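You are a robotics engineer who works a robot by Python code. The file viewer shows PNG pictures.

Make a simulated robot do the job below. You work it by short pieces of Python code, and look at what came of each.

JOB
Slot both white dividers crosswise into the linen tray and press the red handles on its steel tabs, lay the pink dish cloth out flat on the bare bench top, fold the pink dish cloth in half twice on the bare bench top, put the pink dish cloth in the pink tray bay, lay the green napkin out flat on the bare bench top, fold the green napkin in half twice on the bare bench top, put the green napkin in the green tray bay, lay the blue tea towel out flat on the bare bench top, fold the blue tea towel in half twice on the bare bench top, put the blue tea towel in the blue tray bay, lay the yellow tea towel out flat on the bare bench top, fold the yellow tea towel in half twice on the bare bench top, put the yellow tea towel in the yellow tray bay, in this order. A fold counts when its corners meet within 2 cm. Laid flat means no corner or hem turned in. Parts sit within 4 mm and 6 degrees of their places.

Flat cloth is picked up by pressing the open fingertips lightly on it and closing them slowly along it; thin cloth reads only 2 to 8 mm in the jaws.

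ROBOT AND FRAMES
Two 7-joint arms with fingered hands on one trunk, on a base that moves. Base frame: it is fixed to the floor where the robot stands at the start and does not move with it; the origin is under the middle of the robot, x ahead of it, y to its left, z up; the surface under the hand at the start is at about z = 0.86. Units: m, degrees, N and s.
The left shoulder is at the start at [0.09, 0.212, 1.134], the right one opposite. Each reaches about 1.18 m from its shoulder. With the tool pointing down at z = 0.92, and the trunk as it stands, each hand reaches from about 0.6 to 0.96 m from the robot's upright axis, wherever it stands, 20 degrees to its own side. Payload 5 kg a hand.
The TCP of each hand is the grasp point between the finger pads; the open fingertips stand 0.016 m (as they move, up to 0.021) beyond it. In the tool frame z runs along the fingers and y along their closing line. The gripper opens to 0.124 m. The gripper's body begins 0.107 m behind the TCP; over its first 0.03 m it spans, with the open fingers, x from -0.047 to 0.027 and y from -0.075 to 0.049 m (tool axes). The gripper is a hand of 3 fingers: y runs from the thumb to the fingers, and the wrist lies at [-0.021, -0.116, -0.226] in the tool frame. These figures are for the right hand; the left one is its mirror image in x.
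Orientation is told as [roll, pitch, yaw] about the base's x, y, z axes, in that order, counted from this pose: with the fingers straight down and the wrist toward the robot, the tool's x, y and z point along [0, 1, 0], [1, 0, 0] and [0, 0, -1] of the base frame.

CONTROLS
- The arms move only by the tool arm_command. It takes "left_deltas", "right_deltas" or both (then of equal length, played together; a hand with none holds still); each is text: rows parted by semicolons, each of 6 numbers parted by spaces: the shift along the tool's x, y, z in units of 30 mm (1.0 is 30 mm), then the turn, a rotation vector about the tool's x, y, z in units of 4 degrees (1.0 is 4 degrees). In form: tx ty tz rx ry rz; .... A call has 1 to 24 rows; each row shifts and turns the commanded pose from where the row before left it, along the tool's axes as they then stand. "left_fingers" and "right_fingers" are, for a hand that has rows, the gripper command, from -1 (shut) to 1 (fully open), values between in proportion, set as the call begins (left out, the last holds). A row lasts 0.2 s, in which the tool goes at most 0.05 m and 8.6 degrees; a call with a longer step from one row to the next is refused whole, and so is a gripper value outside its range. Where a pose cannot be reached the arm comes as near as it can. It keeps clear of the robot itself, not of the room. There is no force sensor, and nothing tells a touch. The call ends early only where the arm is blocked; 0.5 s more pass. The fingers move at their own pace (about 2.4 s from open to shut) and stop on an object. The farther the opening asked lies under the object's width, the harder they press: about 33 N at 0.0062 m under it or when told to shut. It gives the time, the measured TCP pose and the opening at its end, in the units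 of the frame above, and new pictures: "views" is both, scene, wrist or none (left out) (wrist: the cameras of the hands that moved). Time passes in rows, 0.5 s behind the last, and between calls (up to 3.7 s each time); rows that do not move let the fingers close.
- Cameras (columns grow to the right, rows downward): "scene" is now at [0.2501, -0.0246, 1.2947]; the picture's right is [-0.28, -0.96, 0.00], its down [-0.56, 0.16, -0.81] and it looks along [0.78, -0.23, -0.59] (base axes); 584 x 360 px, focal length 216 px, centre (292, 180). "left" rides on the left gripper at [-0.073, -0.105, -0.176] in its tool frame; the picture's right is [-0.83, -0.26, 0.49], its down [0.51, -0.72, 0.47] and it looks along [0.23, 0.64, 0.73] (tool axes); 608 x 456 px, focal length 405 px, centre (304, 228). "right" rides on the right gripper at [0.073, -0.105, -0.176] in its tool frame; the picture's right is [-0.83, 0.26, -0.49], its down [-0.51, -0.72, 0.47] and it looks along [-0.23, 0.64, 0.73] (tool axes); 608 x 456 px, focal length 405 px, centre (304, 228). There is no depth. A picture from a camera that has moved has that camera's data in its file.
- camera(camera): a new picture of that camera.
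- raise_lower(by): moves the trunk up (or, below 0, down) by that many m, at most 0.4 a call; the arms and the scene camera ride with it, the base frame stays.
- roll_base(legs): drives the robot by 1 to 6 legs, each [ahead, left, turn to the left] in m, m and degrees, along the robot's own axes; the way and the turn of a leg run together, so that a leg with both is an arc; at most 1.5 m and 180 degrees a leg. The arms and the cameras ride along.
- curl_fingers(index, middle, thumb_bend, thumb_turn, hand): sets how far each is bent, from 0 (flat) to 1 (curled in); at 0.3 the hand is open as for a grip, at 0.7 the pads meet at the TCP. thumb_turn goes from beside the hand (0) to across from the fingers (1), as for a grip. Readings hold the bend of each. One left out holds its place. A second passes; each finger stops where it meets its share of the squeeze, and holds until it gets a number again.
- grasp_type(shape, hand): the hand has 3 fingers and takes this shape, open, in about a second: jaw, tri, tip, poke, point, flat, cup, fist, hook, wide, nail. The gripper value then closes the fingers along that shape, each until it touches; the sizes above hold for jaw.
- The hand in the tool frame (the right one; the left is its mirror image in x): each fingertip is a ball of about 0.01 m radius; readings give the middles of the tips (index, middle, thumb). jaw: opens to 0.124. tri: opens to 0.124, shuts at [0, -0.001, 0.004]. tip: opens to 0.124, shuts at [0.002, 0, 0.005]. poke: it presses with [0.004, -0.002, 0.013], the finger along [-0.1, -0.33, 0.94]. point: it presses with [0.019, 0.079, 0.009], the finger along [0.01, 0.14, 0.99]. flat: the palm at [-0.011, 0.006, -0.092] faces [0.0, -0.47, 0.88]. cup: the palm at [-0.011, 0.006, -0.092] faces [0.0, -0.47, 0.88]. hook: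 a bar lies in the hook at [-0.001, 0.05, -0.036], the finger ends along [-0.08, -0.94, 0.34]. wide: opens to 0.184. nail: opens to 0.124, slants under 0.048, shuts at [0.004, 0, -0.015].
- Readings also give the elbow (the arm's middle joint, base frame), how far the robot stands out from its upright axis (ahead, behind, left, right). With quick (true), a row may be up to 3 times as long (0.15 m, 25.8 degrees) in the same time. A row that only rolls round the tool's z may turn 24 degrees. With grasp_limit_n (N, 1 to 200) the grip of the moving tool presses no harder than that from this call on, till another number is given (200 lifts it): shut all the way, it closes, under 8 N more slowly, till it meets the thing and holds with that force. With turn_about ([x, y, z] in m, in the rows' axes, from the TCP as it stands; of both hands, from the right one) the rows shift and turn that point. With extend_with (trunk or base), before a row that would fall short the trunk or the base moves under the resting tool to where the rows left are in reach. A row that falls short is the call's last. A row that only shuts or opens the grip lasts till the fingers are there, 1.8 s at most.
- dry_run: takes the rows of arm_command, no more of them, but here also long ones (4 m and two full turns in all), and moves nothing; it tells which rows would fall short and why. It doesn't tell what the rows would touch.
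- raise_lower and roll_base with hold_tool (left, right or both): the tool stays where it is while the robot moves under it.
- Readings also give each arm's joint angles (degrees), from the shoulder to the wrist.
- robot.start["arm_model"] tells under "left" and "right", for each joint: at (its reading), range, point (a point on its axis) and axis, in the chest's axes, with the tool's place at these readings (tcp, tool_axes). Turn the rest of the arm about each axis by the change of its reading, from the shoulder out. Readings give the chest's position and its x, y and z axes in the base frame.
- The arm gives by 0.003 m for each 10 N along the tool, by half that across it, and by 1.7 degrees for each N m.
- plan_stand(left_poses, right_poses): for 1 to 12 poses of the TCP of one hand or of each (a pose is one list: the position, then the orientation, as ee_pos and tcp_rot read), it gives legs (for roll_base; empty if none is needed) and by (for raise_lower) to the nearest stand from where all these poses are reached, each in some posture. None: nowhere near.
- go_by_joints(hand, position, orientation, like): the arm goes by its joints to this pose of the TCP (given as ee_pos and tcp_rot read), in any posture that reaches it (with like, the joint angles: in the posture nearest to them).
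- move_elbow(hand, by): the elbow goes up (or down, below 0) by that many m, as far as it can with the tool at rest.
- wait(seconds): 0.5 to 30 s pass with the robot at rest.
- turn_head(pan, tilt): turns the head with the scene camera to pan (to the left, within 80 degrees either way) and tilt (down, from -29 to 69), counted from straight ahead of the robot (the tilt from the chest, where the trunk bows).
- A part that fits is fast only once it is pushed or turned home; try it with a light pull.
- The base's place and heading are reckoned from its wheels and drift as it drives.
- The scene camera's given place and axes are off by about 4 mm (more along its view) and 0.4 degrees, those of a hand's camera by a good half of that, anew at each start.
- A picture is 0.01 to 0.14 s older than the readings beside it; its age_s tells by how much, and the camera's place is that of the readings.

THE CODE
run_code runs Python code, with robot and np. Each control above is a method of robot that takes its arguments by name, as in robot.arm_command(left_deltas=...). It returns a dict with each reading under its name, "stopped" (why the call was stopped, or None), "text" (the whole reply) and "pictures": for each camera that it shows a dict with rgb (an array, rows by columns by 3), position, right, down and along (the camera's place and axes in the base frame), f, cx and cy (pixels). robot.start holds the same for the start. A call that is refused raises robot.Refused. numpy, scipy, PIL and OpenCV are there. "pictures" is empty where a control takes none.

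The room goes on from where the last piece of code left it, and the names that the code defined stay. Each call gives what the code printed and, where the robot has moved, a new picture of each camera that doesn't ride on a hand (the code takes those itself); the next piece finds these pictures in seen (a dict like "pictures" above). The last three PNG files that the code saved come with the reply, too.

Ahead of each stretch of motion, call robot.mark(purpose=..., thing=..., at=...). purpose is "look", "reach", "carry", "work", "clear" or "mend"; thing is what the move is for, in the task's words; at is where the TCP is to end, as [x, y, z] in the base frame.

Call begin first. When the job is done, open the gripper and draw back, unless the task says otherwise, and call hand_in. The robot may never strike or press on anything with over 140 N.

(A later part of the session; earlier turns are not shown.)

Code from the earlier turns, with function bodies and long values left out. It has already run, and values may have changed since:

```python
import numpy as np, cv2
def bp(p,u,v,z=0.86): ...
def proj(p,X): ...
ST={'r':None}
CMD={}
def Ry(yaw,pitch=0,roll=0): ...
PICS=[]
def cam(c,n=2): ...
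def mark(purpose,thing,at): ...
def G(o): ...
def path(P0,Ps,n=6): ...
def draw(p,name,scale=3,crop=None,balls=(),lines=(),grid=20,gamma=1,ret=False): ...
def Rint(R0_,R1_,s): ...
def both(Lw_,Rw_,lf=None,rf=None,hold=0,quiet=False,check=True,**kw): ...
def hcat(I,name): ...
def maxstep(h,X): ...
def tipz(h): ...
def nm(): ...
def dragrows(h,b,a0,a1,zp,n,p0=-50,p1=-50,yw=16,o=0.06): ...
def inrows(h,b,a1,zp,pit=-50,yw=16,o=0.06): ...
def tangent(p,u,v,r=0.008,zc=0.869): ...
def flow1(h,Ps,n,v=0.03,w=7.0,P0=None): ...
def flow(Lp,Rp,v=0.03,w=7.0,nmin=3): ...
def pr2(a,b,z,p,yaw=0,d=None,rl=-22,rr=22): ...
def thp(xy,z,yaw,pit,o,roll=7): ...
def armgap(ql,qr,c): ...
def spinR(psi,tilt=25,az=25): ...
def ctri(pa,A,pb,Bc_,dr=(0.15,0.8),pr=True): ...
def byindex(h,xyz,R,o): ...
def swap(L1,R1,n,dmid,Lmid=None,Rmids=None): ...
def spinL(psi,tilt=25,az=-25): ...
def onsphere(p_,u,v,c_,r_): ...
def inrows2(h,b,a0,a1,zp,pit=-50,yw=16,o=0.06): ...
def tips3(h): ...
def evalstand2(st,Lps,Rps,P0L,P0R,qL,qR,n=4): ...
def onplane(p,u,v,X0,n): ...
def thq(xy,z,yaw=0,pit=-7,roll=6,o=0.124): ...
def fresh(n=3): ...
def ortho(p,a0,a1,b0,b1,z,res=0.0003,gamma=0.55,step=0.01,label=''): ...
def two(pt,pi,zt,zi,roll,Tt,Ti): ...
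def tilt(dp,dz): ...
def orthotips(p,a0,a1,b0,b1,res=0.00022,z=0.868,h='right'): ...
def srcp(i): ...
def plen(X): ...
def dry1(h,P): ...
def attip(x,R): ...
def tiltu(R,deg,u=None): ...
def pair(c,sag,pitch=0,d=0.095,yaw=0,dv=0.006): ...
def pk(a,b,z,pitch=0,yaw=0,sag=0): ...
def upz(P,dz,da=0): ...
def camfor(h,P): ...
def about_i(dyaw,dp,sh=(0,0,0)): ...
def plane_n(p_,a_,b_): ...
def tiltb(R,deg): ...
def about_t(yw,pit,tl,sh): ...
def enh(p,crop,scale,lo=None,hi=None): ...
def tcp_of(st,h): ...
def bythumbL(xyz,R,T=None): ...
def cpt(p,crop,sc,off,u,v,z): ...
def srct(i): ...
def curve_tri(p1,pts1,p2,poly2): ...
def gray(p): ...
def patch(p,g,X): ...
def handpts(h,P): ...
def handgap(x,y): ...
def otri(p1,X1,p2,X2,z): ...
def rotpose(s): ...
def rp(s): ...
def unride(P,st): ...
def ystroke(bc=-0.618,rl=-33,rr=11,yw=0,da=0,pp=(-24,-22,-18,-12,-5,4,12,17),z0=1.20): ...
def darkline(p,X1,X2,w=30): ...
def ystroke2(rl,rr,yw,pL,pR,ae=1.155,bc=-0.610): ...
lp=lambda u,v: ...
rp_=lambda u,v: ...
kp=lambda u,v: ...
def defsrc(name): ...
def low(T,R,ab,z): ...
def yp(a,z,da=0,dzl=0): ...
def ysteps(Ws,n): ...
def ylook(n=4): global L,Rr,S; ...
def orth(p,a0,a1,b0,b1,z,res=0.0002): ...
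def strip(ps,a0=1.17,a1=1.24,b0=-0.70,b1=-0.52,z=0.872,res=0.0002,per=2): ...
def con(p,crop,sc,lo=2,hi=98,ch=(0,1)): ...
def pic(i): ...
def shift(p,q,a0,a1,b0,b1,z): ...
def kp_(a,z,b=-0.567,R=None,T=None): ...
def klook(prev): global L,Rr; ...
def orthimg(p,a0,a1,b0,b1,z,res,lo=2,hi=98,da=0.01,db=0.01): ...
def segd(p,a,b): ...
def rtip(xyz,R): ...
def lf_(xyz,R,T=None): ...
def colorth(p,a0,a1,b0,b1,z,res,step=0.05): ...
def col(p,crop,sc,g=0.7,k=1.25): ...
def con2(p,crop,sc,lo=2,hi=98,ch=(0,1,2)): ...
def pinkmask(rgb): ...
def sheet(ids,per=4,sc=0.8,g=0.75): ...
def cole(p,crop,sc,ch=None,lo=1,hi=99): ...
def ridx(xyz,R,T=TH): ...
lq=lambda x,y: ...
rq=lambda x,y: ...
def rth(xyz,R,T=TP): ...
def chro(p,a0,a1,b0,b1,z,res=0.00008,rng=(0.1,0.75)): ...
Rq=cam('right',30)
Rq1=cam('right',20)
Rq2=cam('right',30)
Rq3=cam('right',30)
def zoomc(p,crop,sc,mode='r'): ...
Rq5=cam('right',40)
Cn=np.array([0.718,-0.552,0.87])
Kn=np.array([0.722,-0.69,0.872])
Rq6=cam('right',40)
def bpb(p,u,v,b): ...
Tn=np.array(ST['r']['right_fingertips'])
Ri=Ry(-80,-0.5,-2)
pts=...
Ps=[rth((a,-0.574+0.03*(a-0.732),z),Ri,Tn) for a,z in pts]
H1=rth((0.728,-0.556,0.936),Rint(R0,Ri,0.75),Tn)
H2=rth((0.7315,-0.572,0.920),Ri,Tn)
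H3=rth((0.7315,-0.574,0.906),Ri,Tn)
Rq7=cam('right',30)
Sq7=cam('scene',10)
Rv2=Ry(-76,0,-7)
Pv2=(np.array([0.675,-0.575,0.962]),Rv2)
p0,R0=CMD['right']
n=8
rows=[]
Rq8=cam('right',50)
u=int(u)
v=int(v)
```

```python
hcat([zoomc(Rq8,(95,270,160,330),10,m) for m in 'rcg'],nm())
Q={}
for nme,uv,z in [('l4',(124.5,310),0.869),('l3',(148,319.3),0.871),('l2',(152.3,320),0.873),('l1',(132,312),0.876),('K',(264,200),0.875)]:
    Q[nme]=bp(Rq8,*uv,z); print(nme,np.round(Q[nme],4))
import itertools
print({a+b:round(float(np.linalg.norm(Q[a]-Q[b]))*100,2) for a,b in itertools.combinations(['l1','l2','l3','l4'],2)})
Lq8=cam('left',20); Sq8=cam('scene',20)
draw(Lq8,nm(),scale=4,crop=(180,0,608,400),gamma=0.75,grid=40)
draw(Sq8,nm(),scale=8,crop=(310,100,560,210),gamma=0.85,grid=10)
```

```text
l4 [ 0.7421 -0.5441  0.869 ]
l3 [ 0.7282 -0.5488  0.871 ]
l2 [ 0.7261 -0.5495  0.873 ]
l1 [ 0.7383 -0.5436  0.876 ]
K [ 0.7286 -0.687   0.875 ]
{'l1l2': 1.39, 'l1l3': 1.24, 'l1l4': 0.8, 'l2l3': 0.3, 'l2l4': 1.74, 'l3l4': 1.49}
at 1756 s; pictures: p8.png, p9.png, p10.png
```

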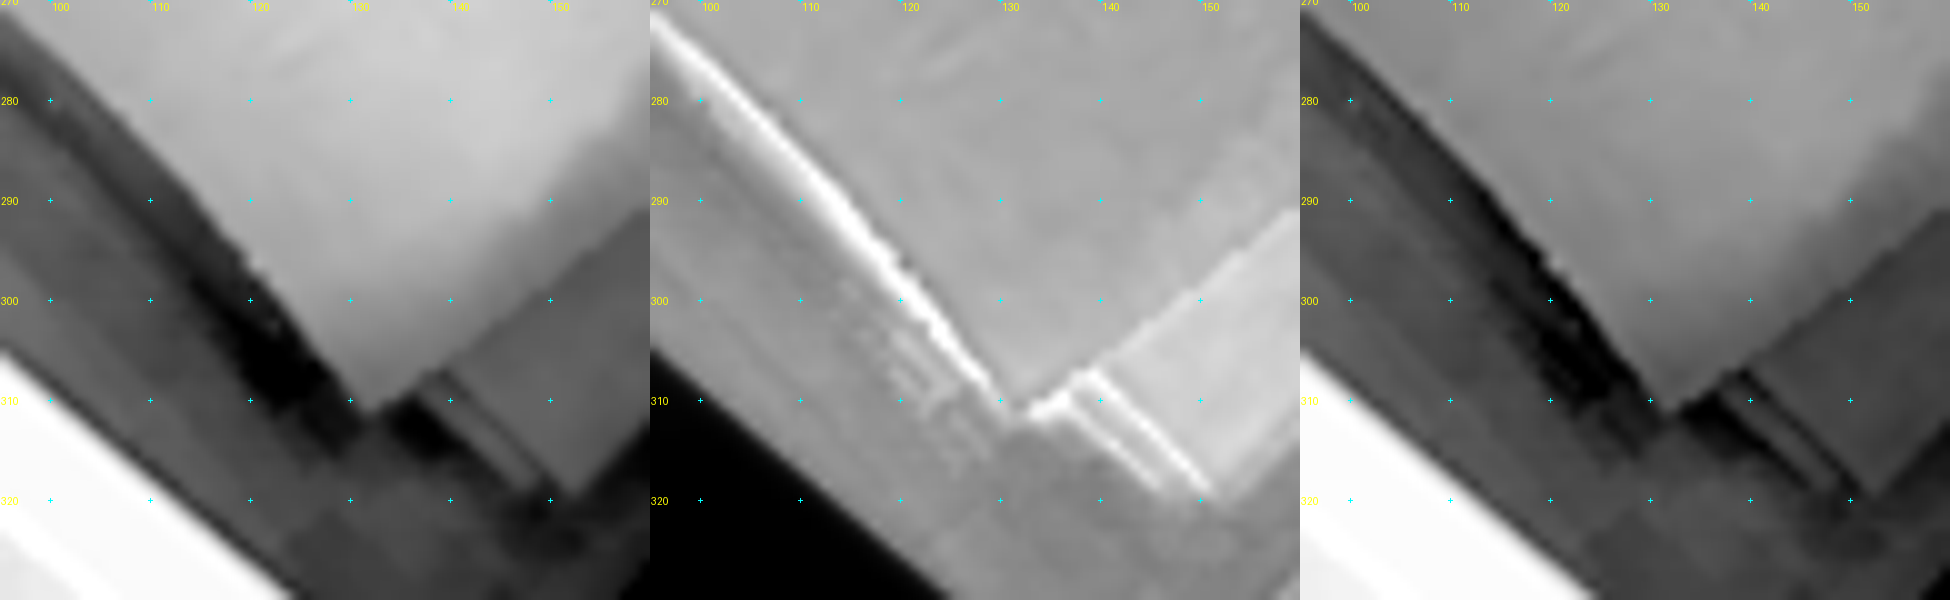

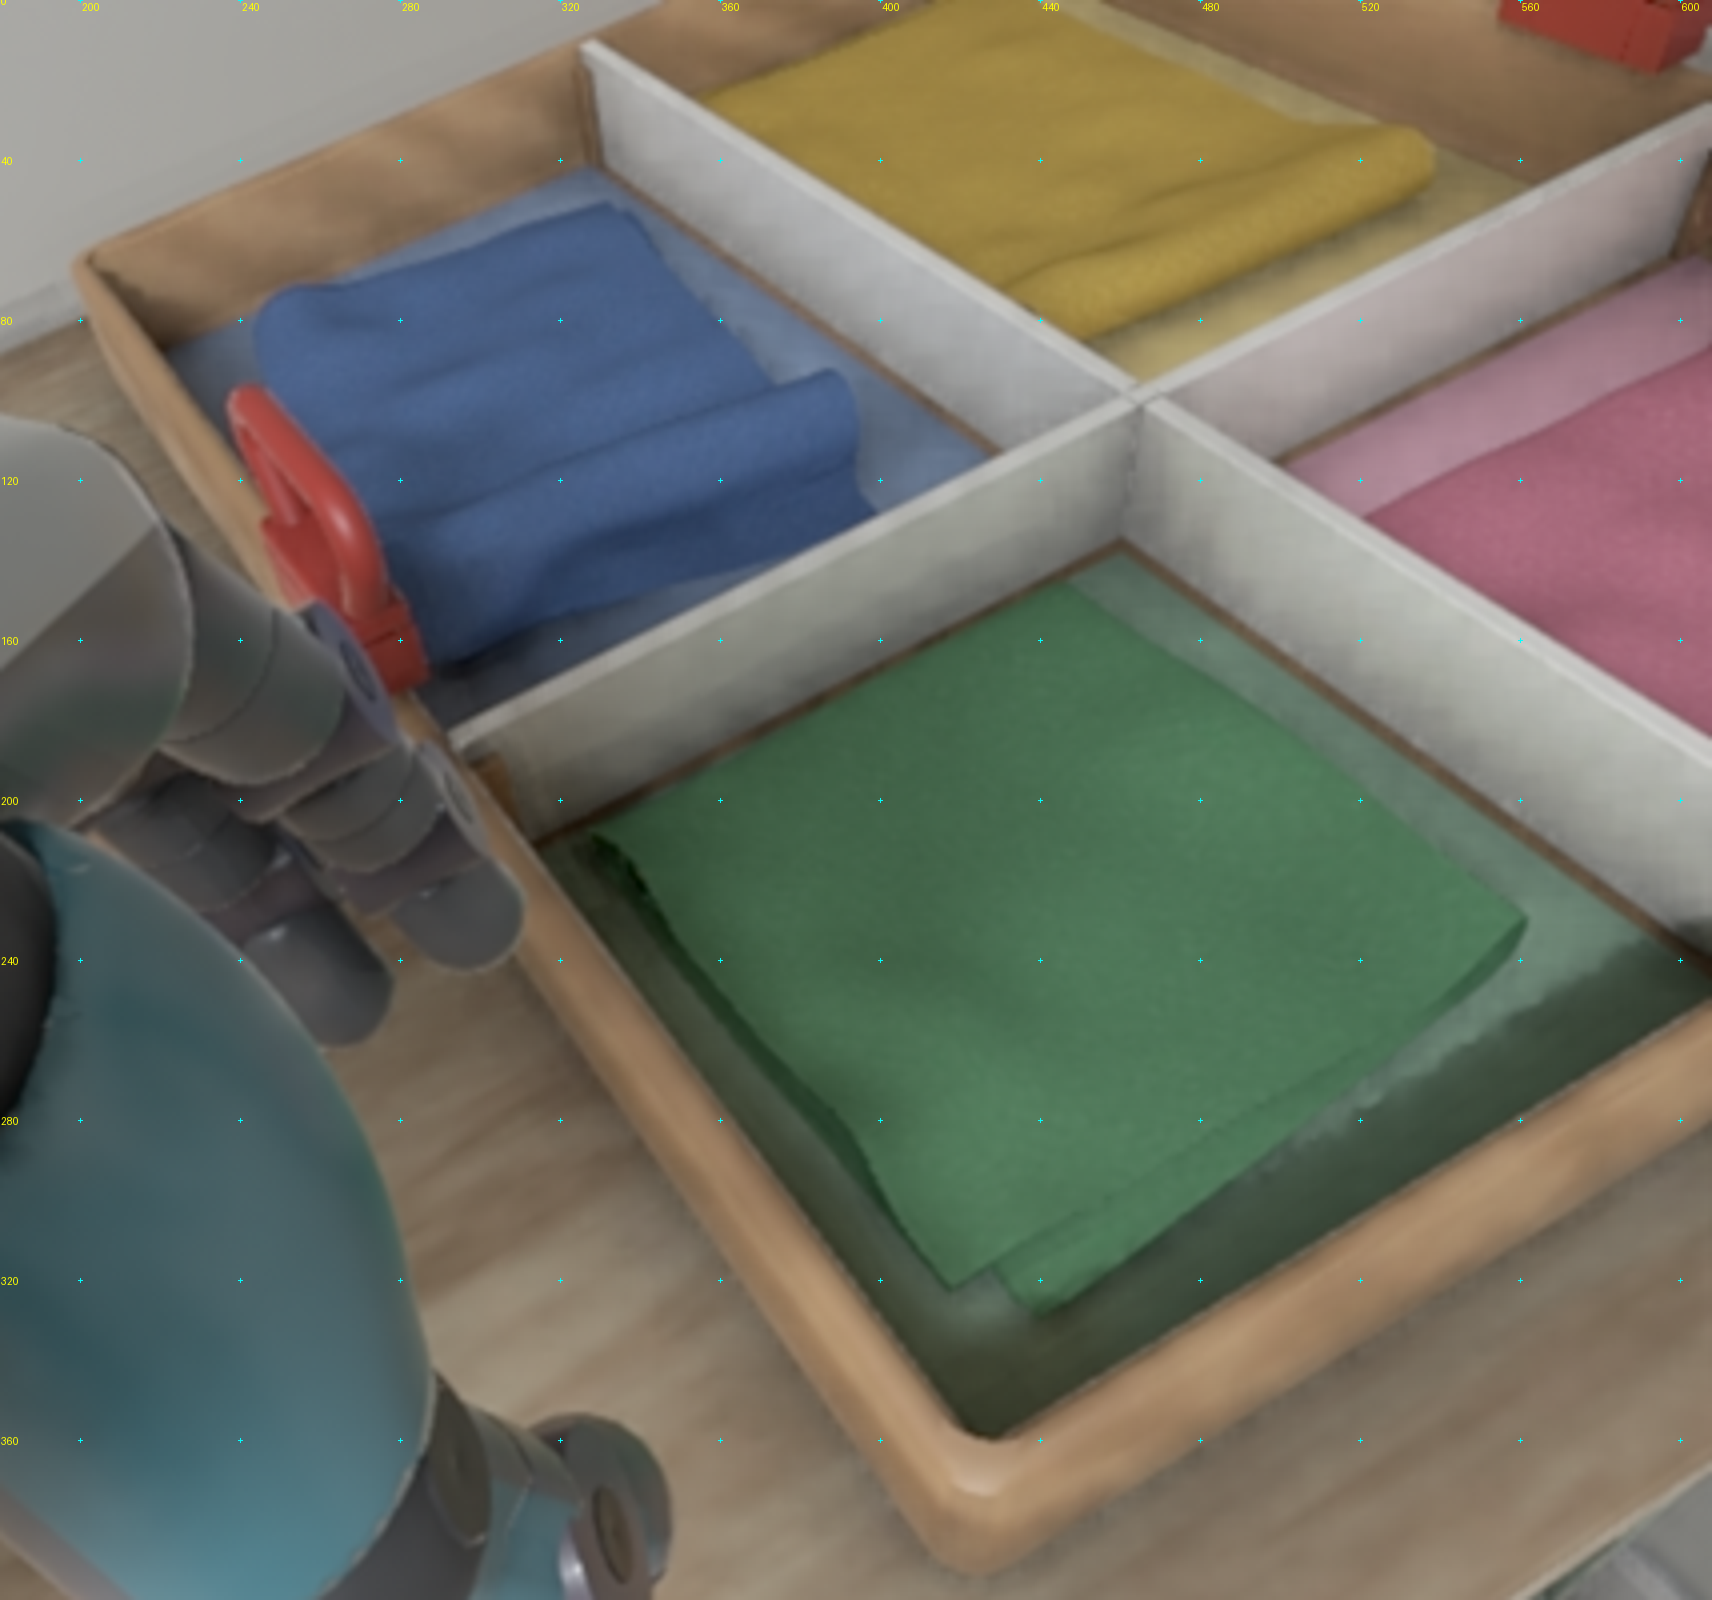

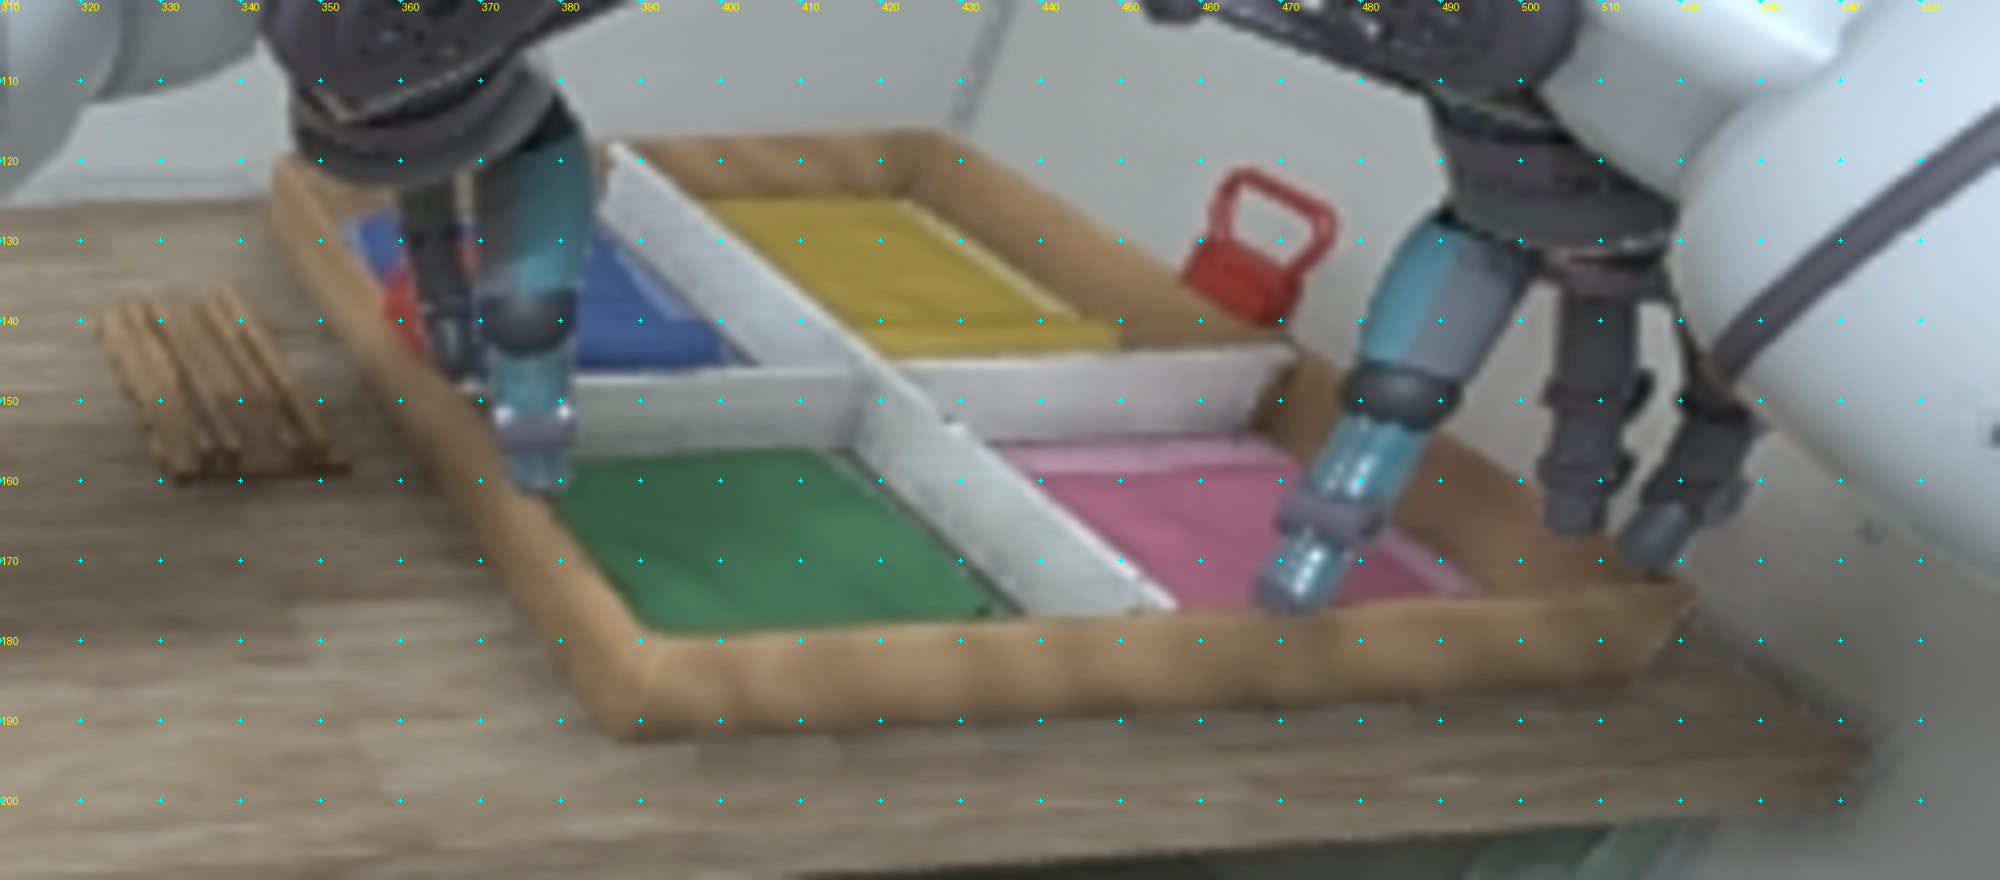

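```python
hcat([draw(Rq,None,scale=10,crop=(85,280,180,365),gamma=0.7,grid=10,ret=True),draw(Rq2,None,scale=10,crop=(0,250,95,335),gamma=0.7,grid=10,ret=True)],nm())
hcat([draw(Lq8,None,scale=11,crop=(510,200,590,280),gamma=0.7,grid=10,ret=True),draw(Lq8,None,scale=11,crop=(390,270,480,350),gamma=0.7,grid=10,ret=True)],nm())
hcat([draw(Rq6,None,scale=10,crop=(50,366,145,456),gamma=0.7,grid=10,ret=True),draw(Rq3,None,scale=10,crop=(0,235,95,325),gamma=0.7,grid=10,ret=True)],nm())
```

```text
at 1756 s; pictures: p11.png, p12.png, p13.png
```

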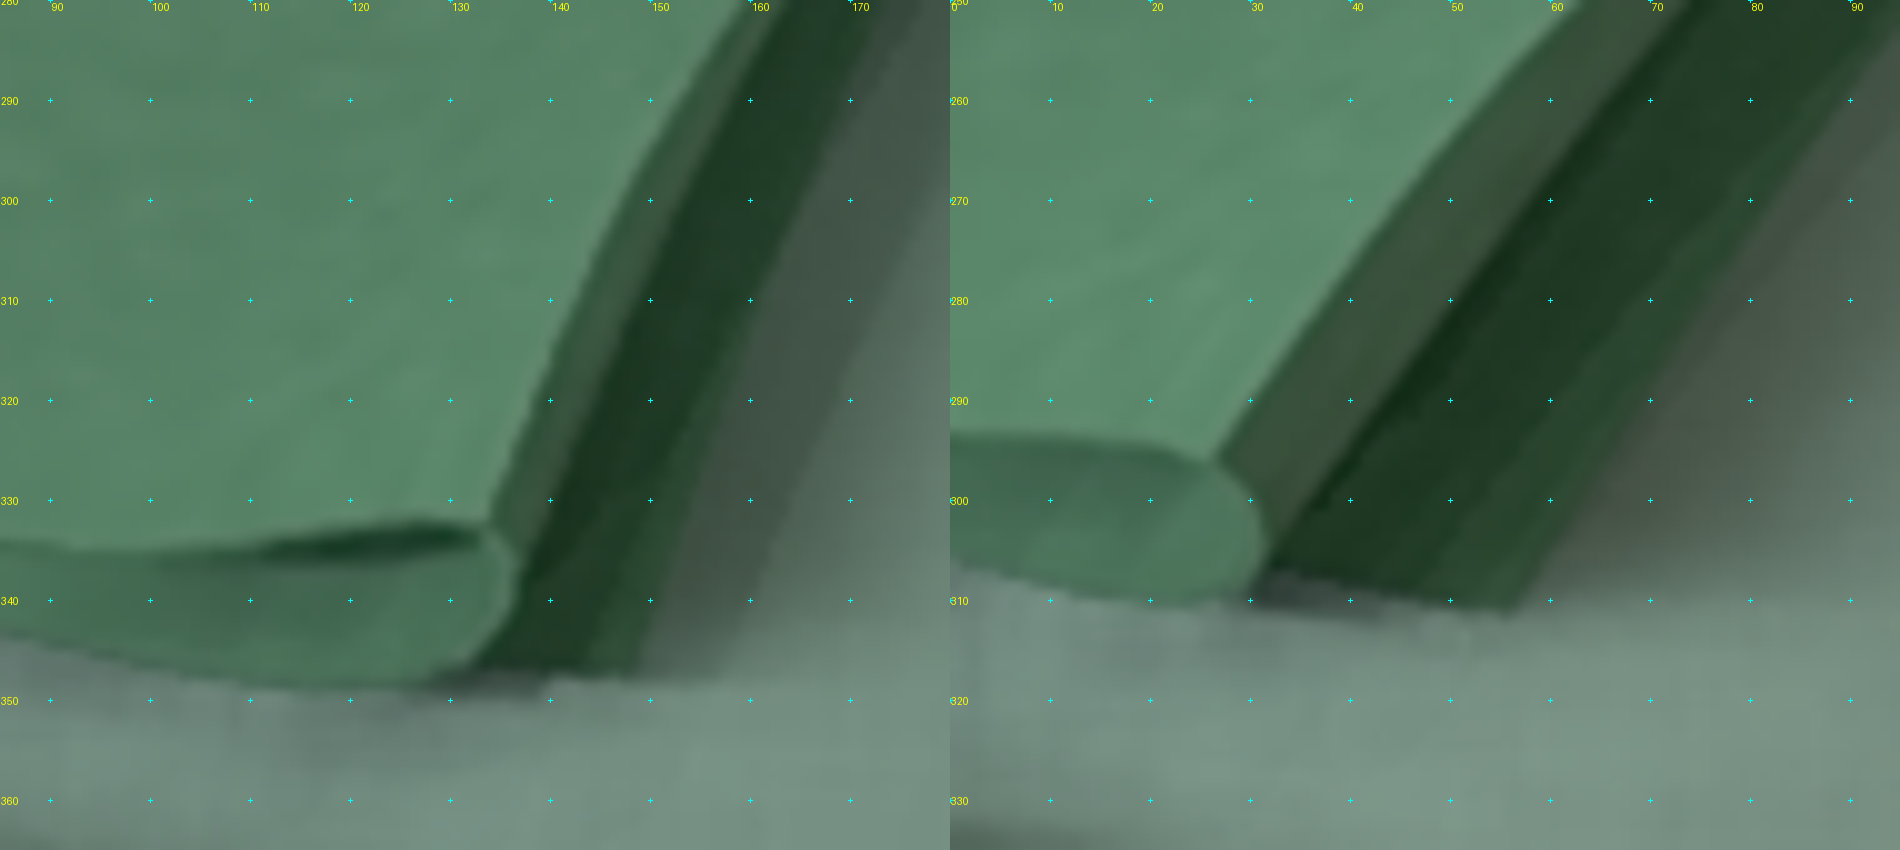

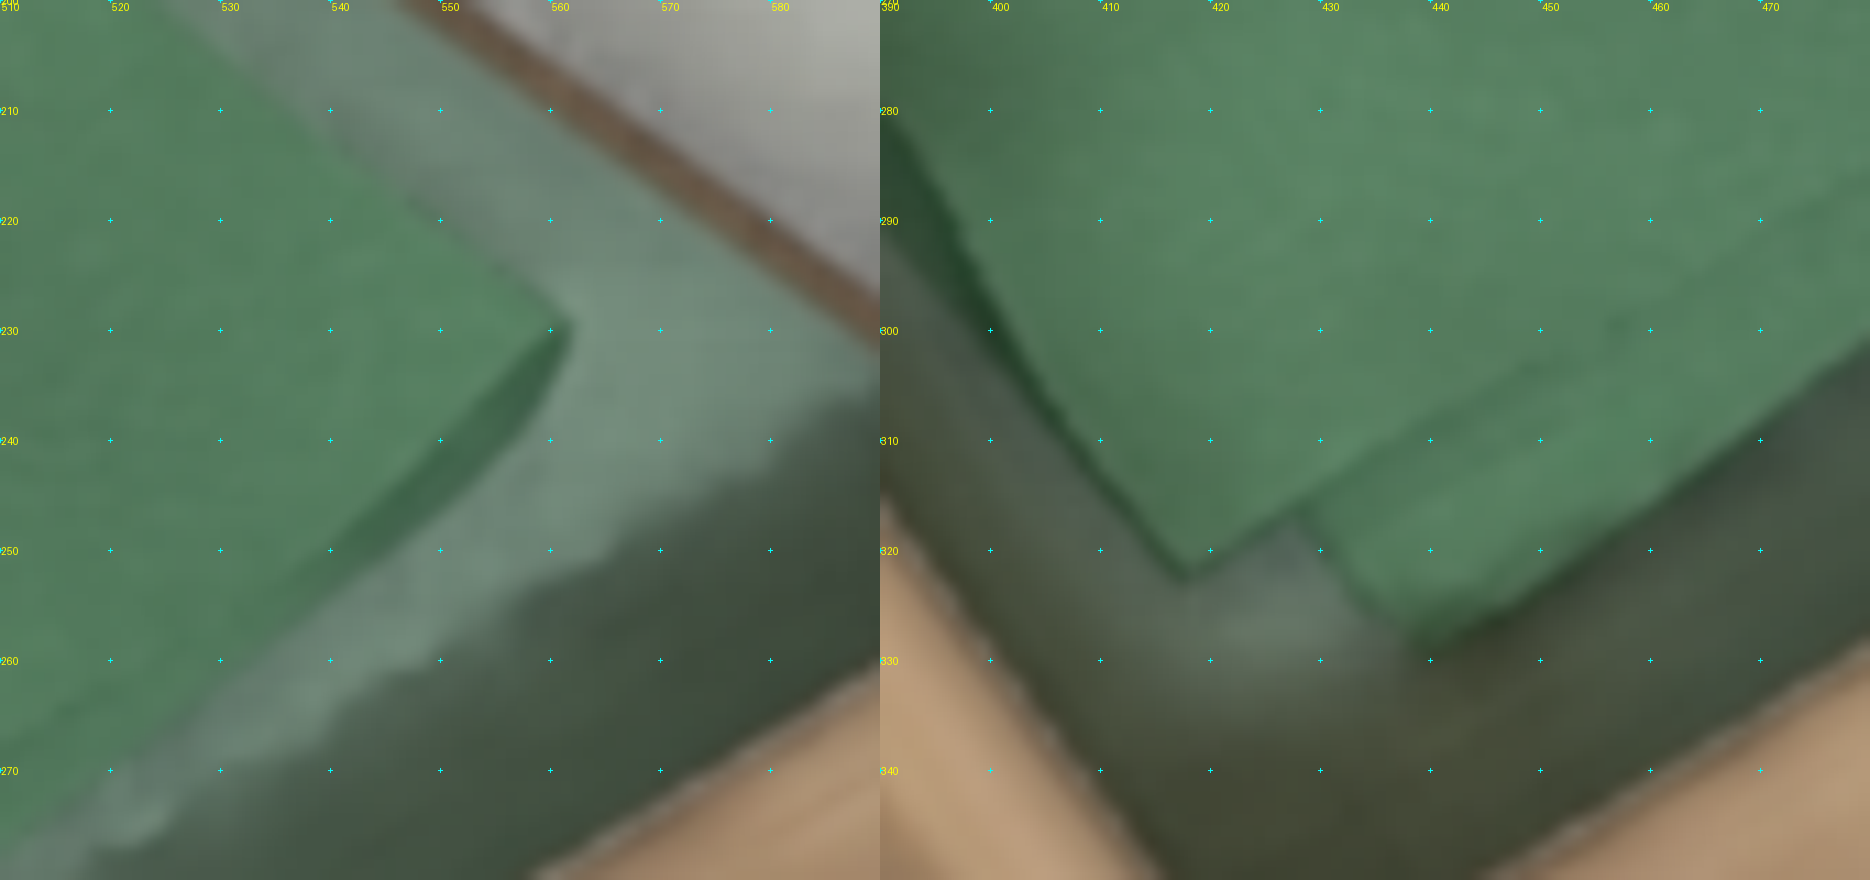

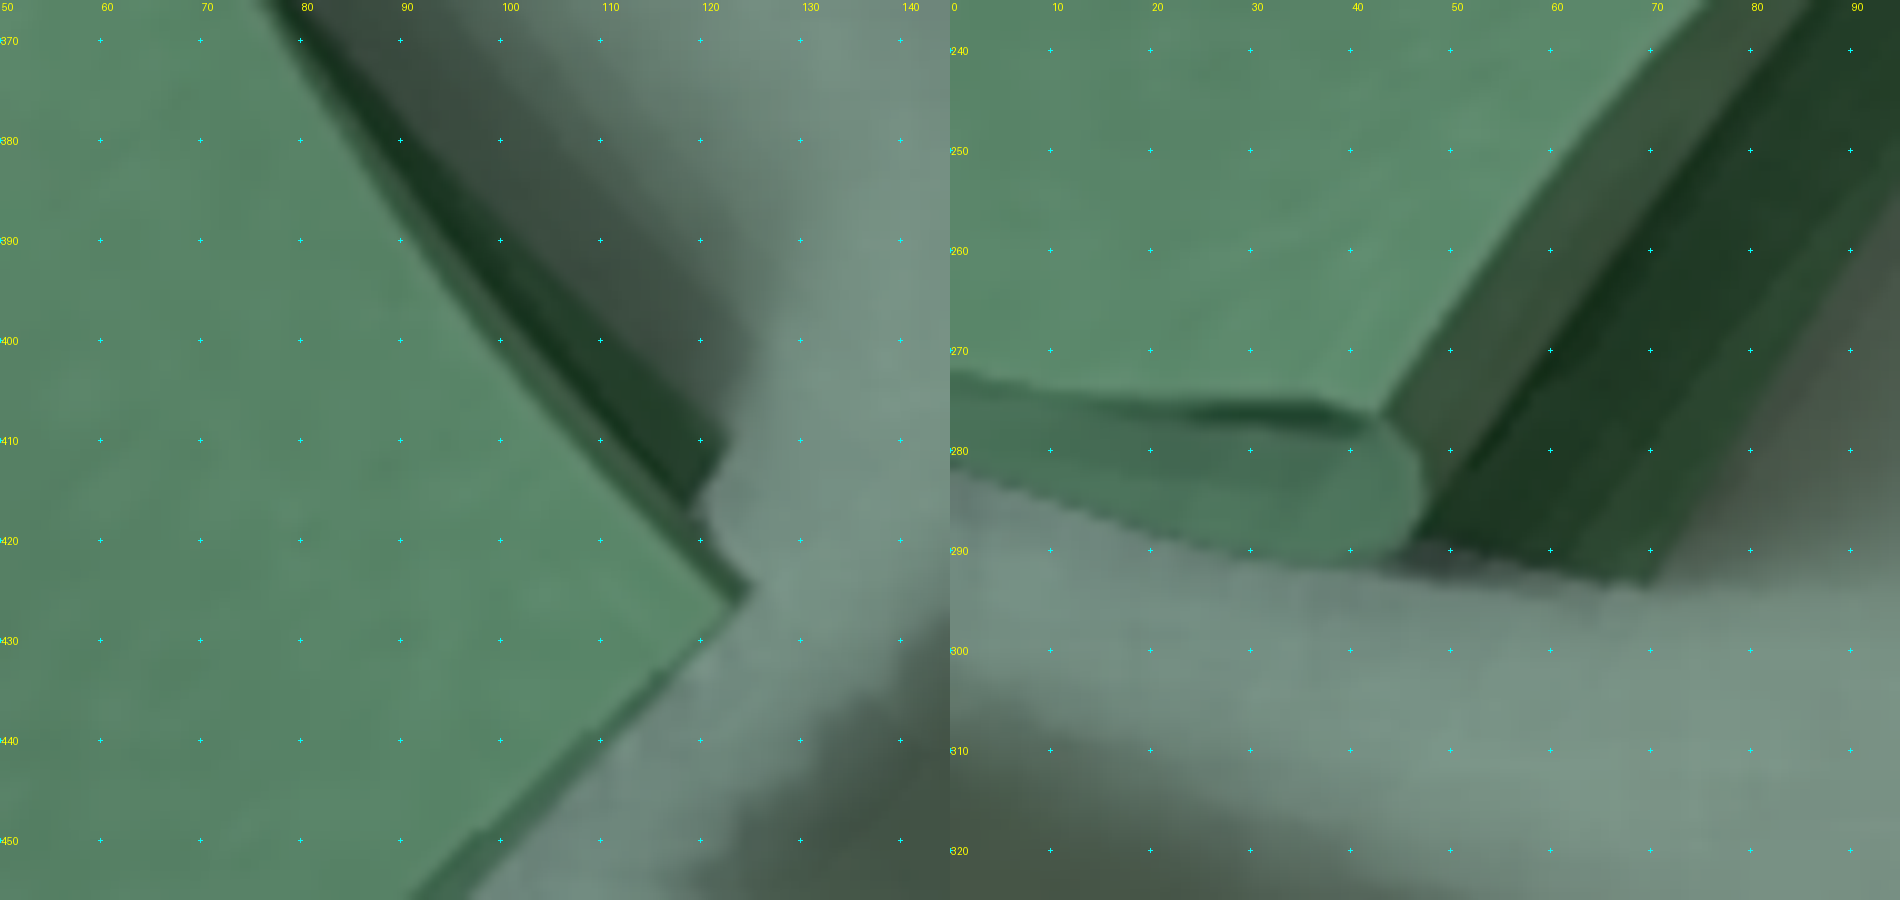

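```python
def tri2(obs):
    A=np.zeros((3,3)); b=np.zeros(3); L_=[]
    for p,(u,v) in obs:
        d=p['along']+p['right']*(u-p['cx'])/p['f']+p['down']*(v-p['cy'])/p['f']; d=d/np.linalg.norm(d); M=np.eye(3)-np.outer(d,d); A+=M; b+=M@p['position']; L_.append((M,p['position']))
    X=np.linalg.solve(A,b); return X,[round(float(np.linalg.norm(M@(X-c)))*1000,1) for M,c in L_]
Kt,e=tri2([(Rq,(136.5,338)),(Rq2,(31.5,304)),(Rq3,(47.5,284)),(Rq6,(125.5,424.5))]); print('Ktop',np.round(Kt,4),e)
Kb,e=tri2([(Rq,(148.5,347.5)),(Rq2,(57,311)),(Rq3,(70.5,293.5)),(Rq6,(123,410))]); print('Kbot',np.round(Kb,4),e,np.linalg.norm(Kt-Kb))
for z1,z2 in ((0.870,0.870),(0.872,0.872),(0.874,0.872),(0.871,0.874)):
    c1=bp(Lq8,417.5,323,z1); c2=bp(Lq8,439,329.5,z2); print(np.round(c1,4),np.round(c2,4),np.round(np.linalg.norm(c1-c2),4))
print(np.round(Lq8['position'],3))
Lq9=cam('left',60)
def zoomg(p,crop,sc,mode):
    x0,y0,x1,y1=crop; im=np.asarray(p['rgb'],float)[y0:y1,x0:x1]
    g=np.log(im[...,1]+2) if mode=='g' else np.log(im[...,1]+2)-np.log(im[...,0]+2)
    lo,hi=np.percentile(g,[2,99]); g=((g-lo)/(hi-lo)).clip(0,1)
    q=dict(p); full=np.zeros(p['rgb'].shape); full[y0:y1,x0:x1]=g[...,None]*255; q['rgb']=full
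    return draw(q,None,scale=sc,crop=crop,grid=10,ret=True)
hcat([zoomg(Lq9,(375,255,475,340),10,m) for m in 'gc'],nm())
for i in range(max(0,len(PICS)-400),len(PICS)):
    p=PICS[i]
    if p['f']>300:
        X=np.array([0.75,-0.345,0.872]); dep=(X-p['position'])@p['along']
        if dep>0.05:
            u,v=np.array(proj(p,X)).ravel()[:2]
            if 10<u<598 and 10<v<446 and p['state'] : print(i,np.round(p['position'],3),round(u),round(v),p['state'].get('time'))
```

```text
Ktop [ 0.7516 -0.4816  0.8818] [1.0, 0.8, 0.6, 1.6]
Kbot [ 0.7582 -0.4879  0.8651] [0.8, 0.5, 0.7, 1.7] 0.019026821815359796
[ 0.7474 -0.3382  0.87  ] [ 0.7347 -0.3491  0.87  ] 0.0167
[ 0.7467 -0.3376  0.872 ] [ 0.734  -0.3484  0.872 ] 0.0166
[ 0.7459 -0.337   0.874 ] [ 0.734  -0.3484  0.872 ] 0.0166
[ 0.747  -0.3379  0.871 ] [ 0.7334 -0.3477  0.874 ] 0.0171
[ 0.633 -0.246  1.181]
1010 [0.546 0.809 1.35 ] 280 14 None
1155 [0.629 0.663 1.586] 204 378 None
1236 [0.532 0.018 1.356] 552 397 None
1238 [0.532 0.018 1.356] 552 397 None
1323 [ 0.632 -0.244  1.182] 423 315 None
1326 [ 0.635 -0.246  1.181] 423 317 None
1329 [ 0.635 -0.246  1.181] 423 317 None
1334 [ 0.632 -0.245  1.181] 423 315 None
1336 [ 0.632 -0.245  1.181] 423 315 None
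1338 [ 0.633 -0.245  1.181] 423 315 None
1340 [ 0.633 -0.245  1.181] 423 315 None
1345 [ 0.633 -0.245  1.181] 423 315 None
1353 [ 0.633 -0.246  1.181] 423 315 None
1355 [ 0.633 -0.246  1.181] 423 315 None
at 1756 s; pictures: p14.png
```

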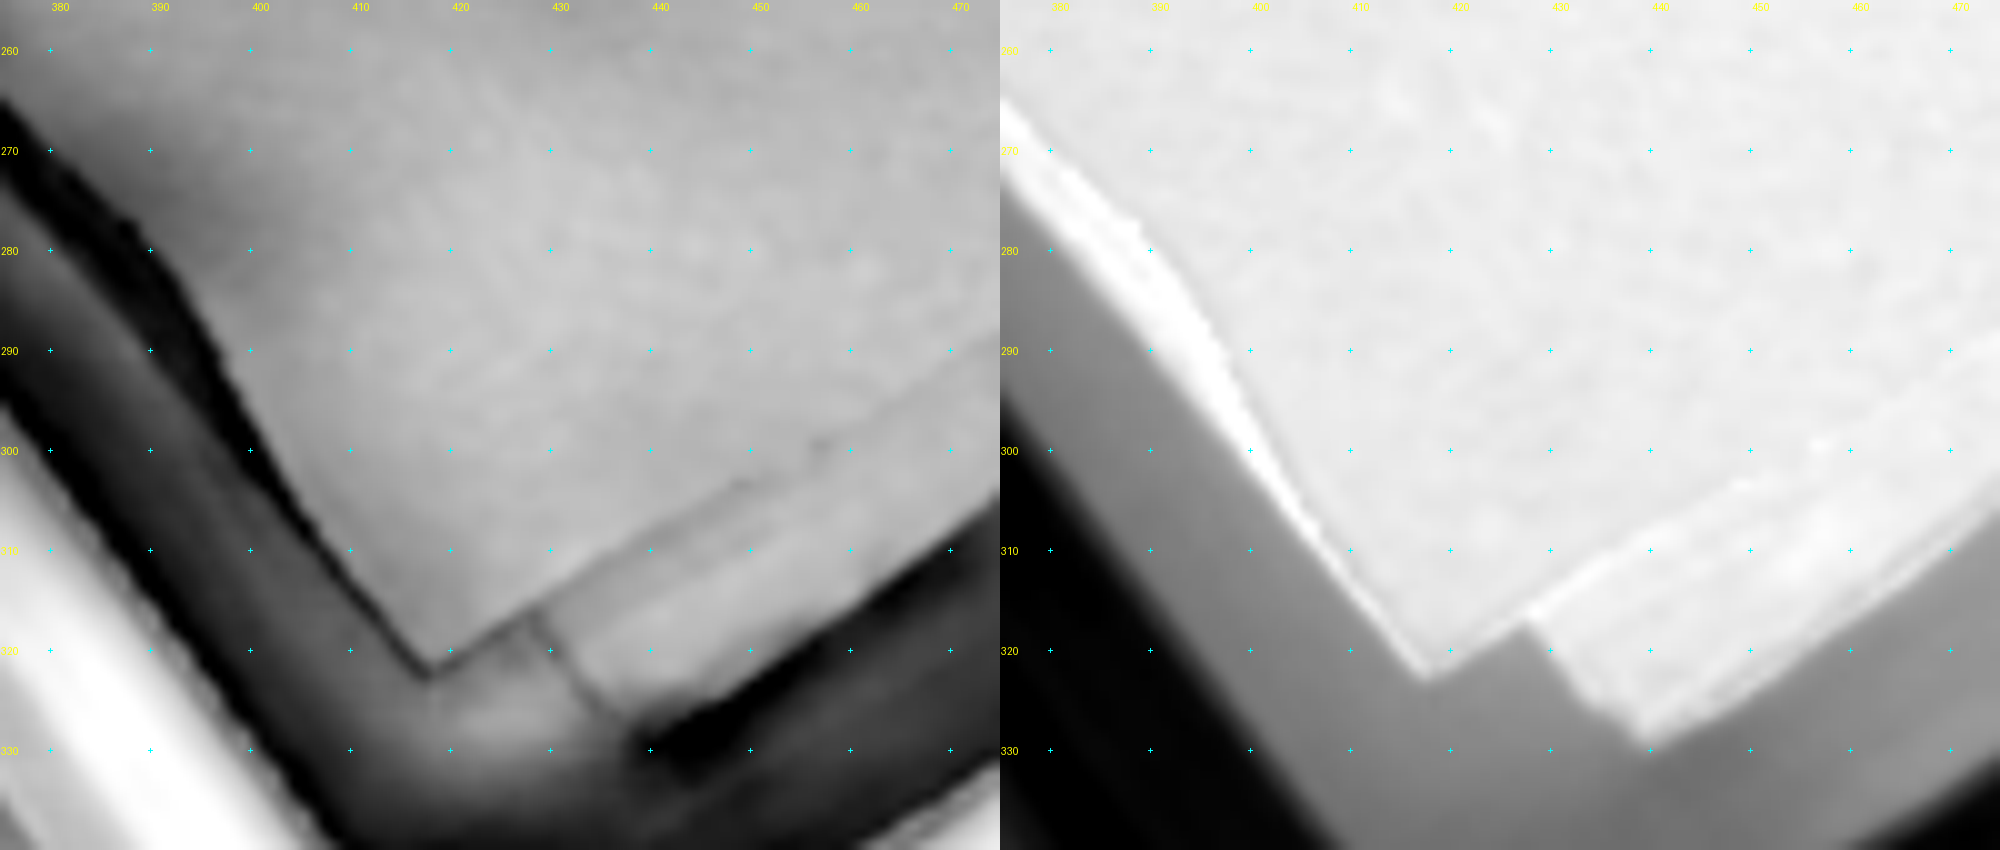

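```python
Kk,e=tri2([(Rq,(134,332.3)),(Rq2,(26.5,296)),(Rq3,(43,276.7)),(Rq6,(123.5,426.5))]); print('kink',np.round(Kk,4),e,np.linalg.norm(Kk-Kb),np.linalg.norm((Kk-Kb)[:2]))
Kk2,e=tri2([(Rq,(134,332.3)),(Rq2,(26.5,296)),(Rq3,(43,276.7)),(Rq6,(123.5,426.5)),(Lq8,(561,229.3))]); print('kink+L',np.round(Kk2,4),e)
# floor reference: liner corner in green bay (far right)
ims=[]
for p in (Rq,Rq2,Rq3,Rq5,Rq1):
    u,v=np.array(proj(p,Kk)).ravel()[:2]; print(np.round(p['position'],3),round(u,1),round(v,1))
for nme,p,uv in (('Rq',Rq,(148.5,347.5)),('Rq2',Rq2,(57,311)),('Rq3',Rq3,(70.5,293.5)),('Rq6',Rq6,(123,410))):
    print(nme,np.round(bp(p,*uv,0.868),4))
colorth(Lq9,0.70,0.92,-0.53,-0.31,0.874,0.00016,0.02).save(nm())
draw(Rq3,nm(),scale=7,crop=(0,80,230,330),gamma=0.7,grid=20)
```

```text
kink [ 0.7517 -0.4796  0.8863] [0.9, 0.4, 0.6, 1.6] 0.023666995889554114 0.010521959745550808
kink+L [ 0.7516 -0.4796  0.8864] [0.9, 0.4, 0.7, 1.6, 0.1]
[ 0.668 -0.486  1.051] 131.7 333.0
[ 0.697 -0.519  1.058] 26.1 294.9
[ 0.689 -0.52   1.057] 41.2 277.6
[ 0.701 -0.519  1.094] 42.2 302.2
[ 0.744 -0.508  1.057] -58.7 444.8
Rq [ 0.7574 -0.4884  0.868 ]
Rq2 [ 0.7571 -0.4888  0.868 ]
Rq3 [ 0.7579 -0.4887  0.868 ]
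Rq6 [ 0.7573 -0.4858  0.868 ]
at 1756 s; pictures: p15.png, p16.png
```

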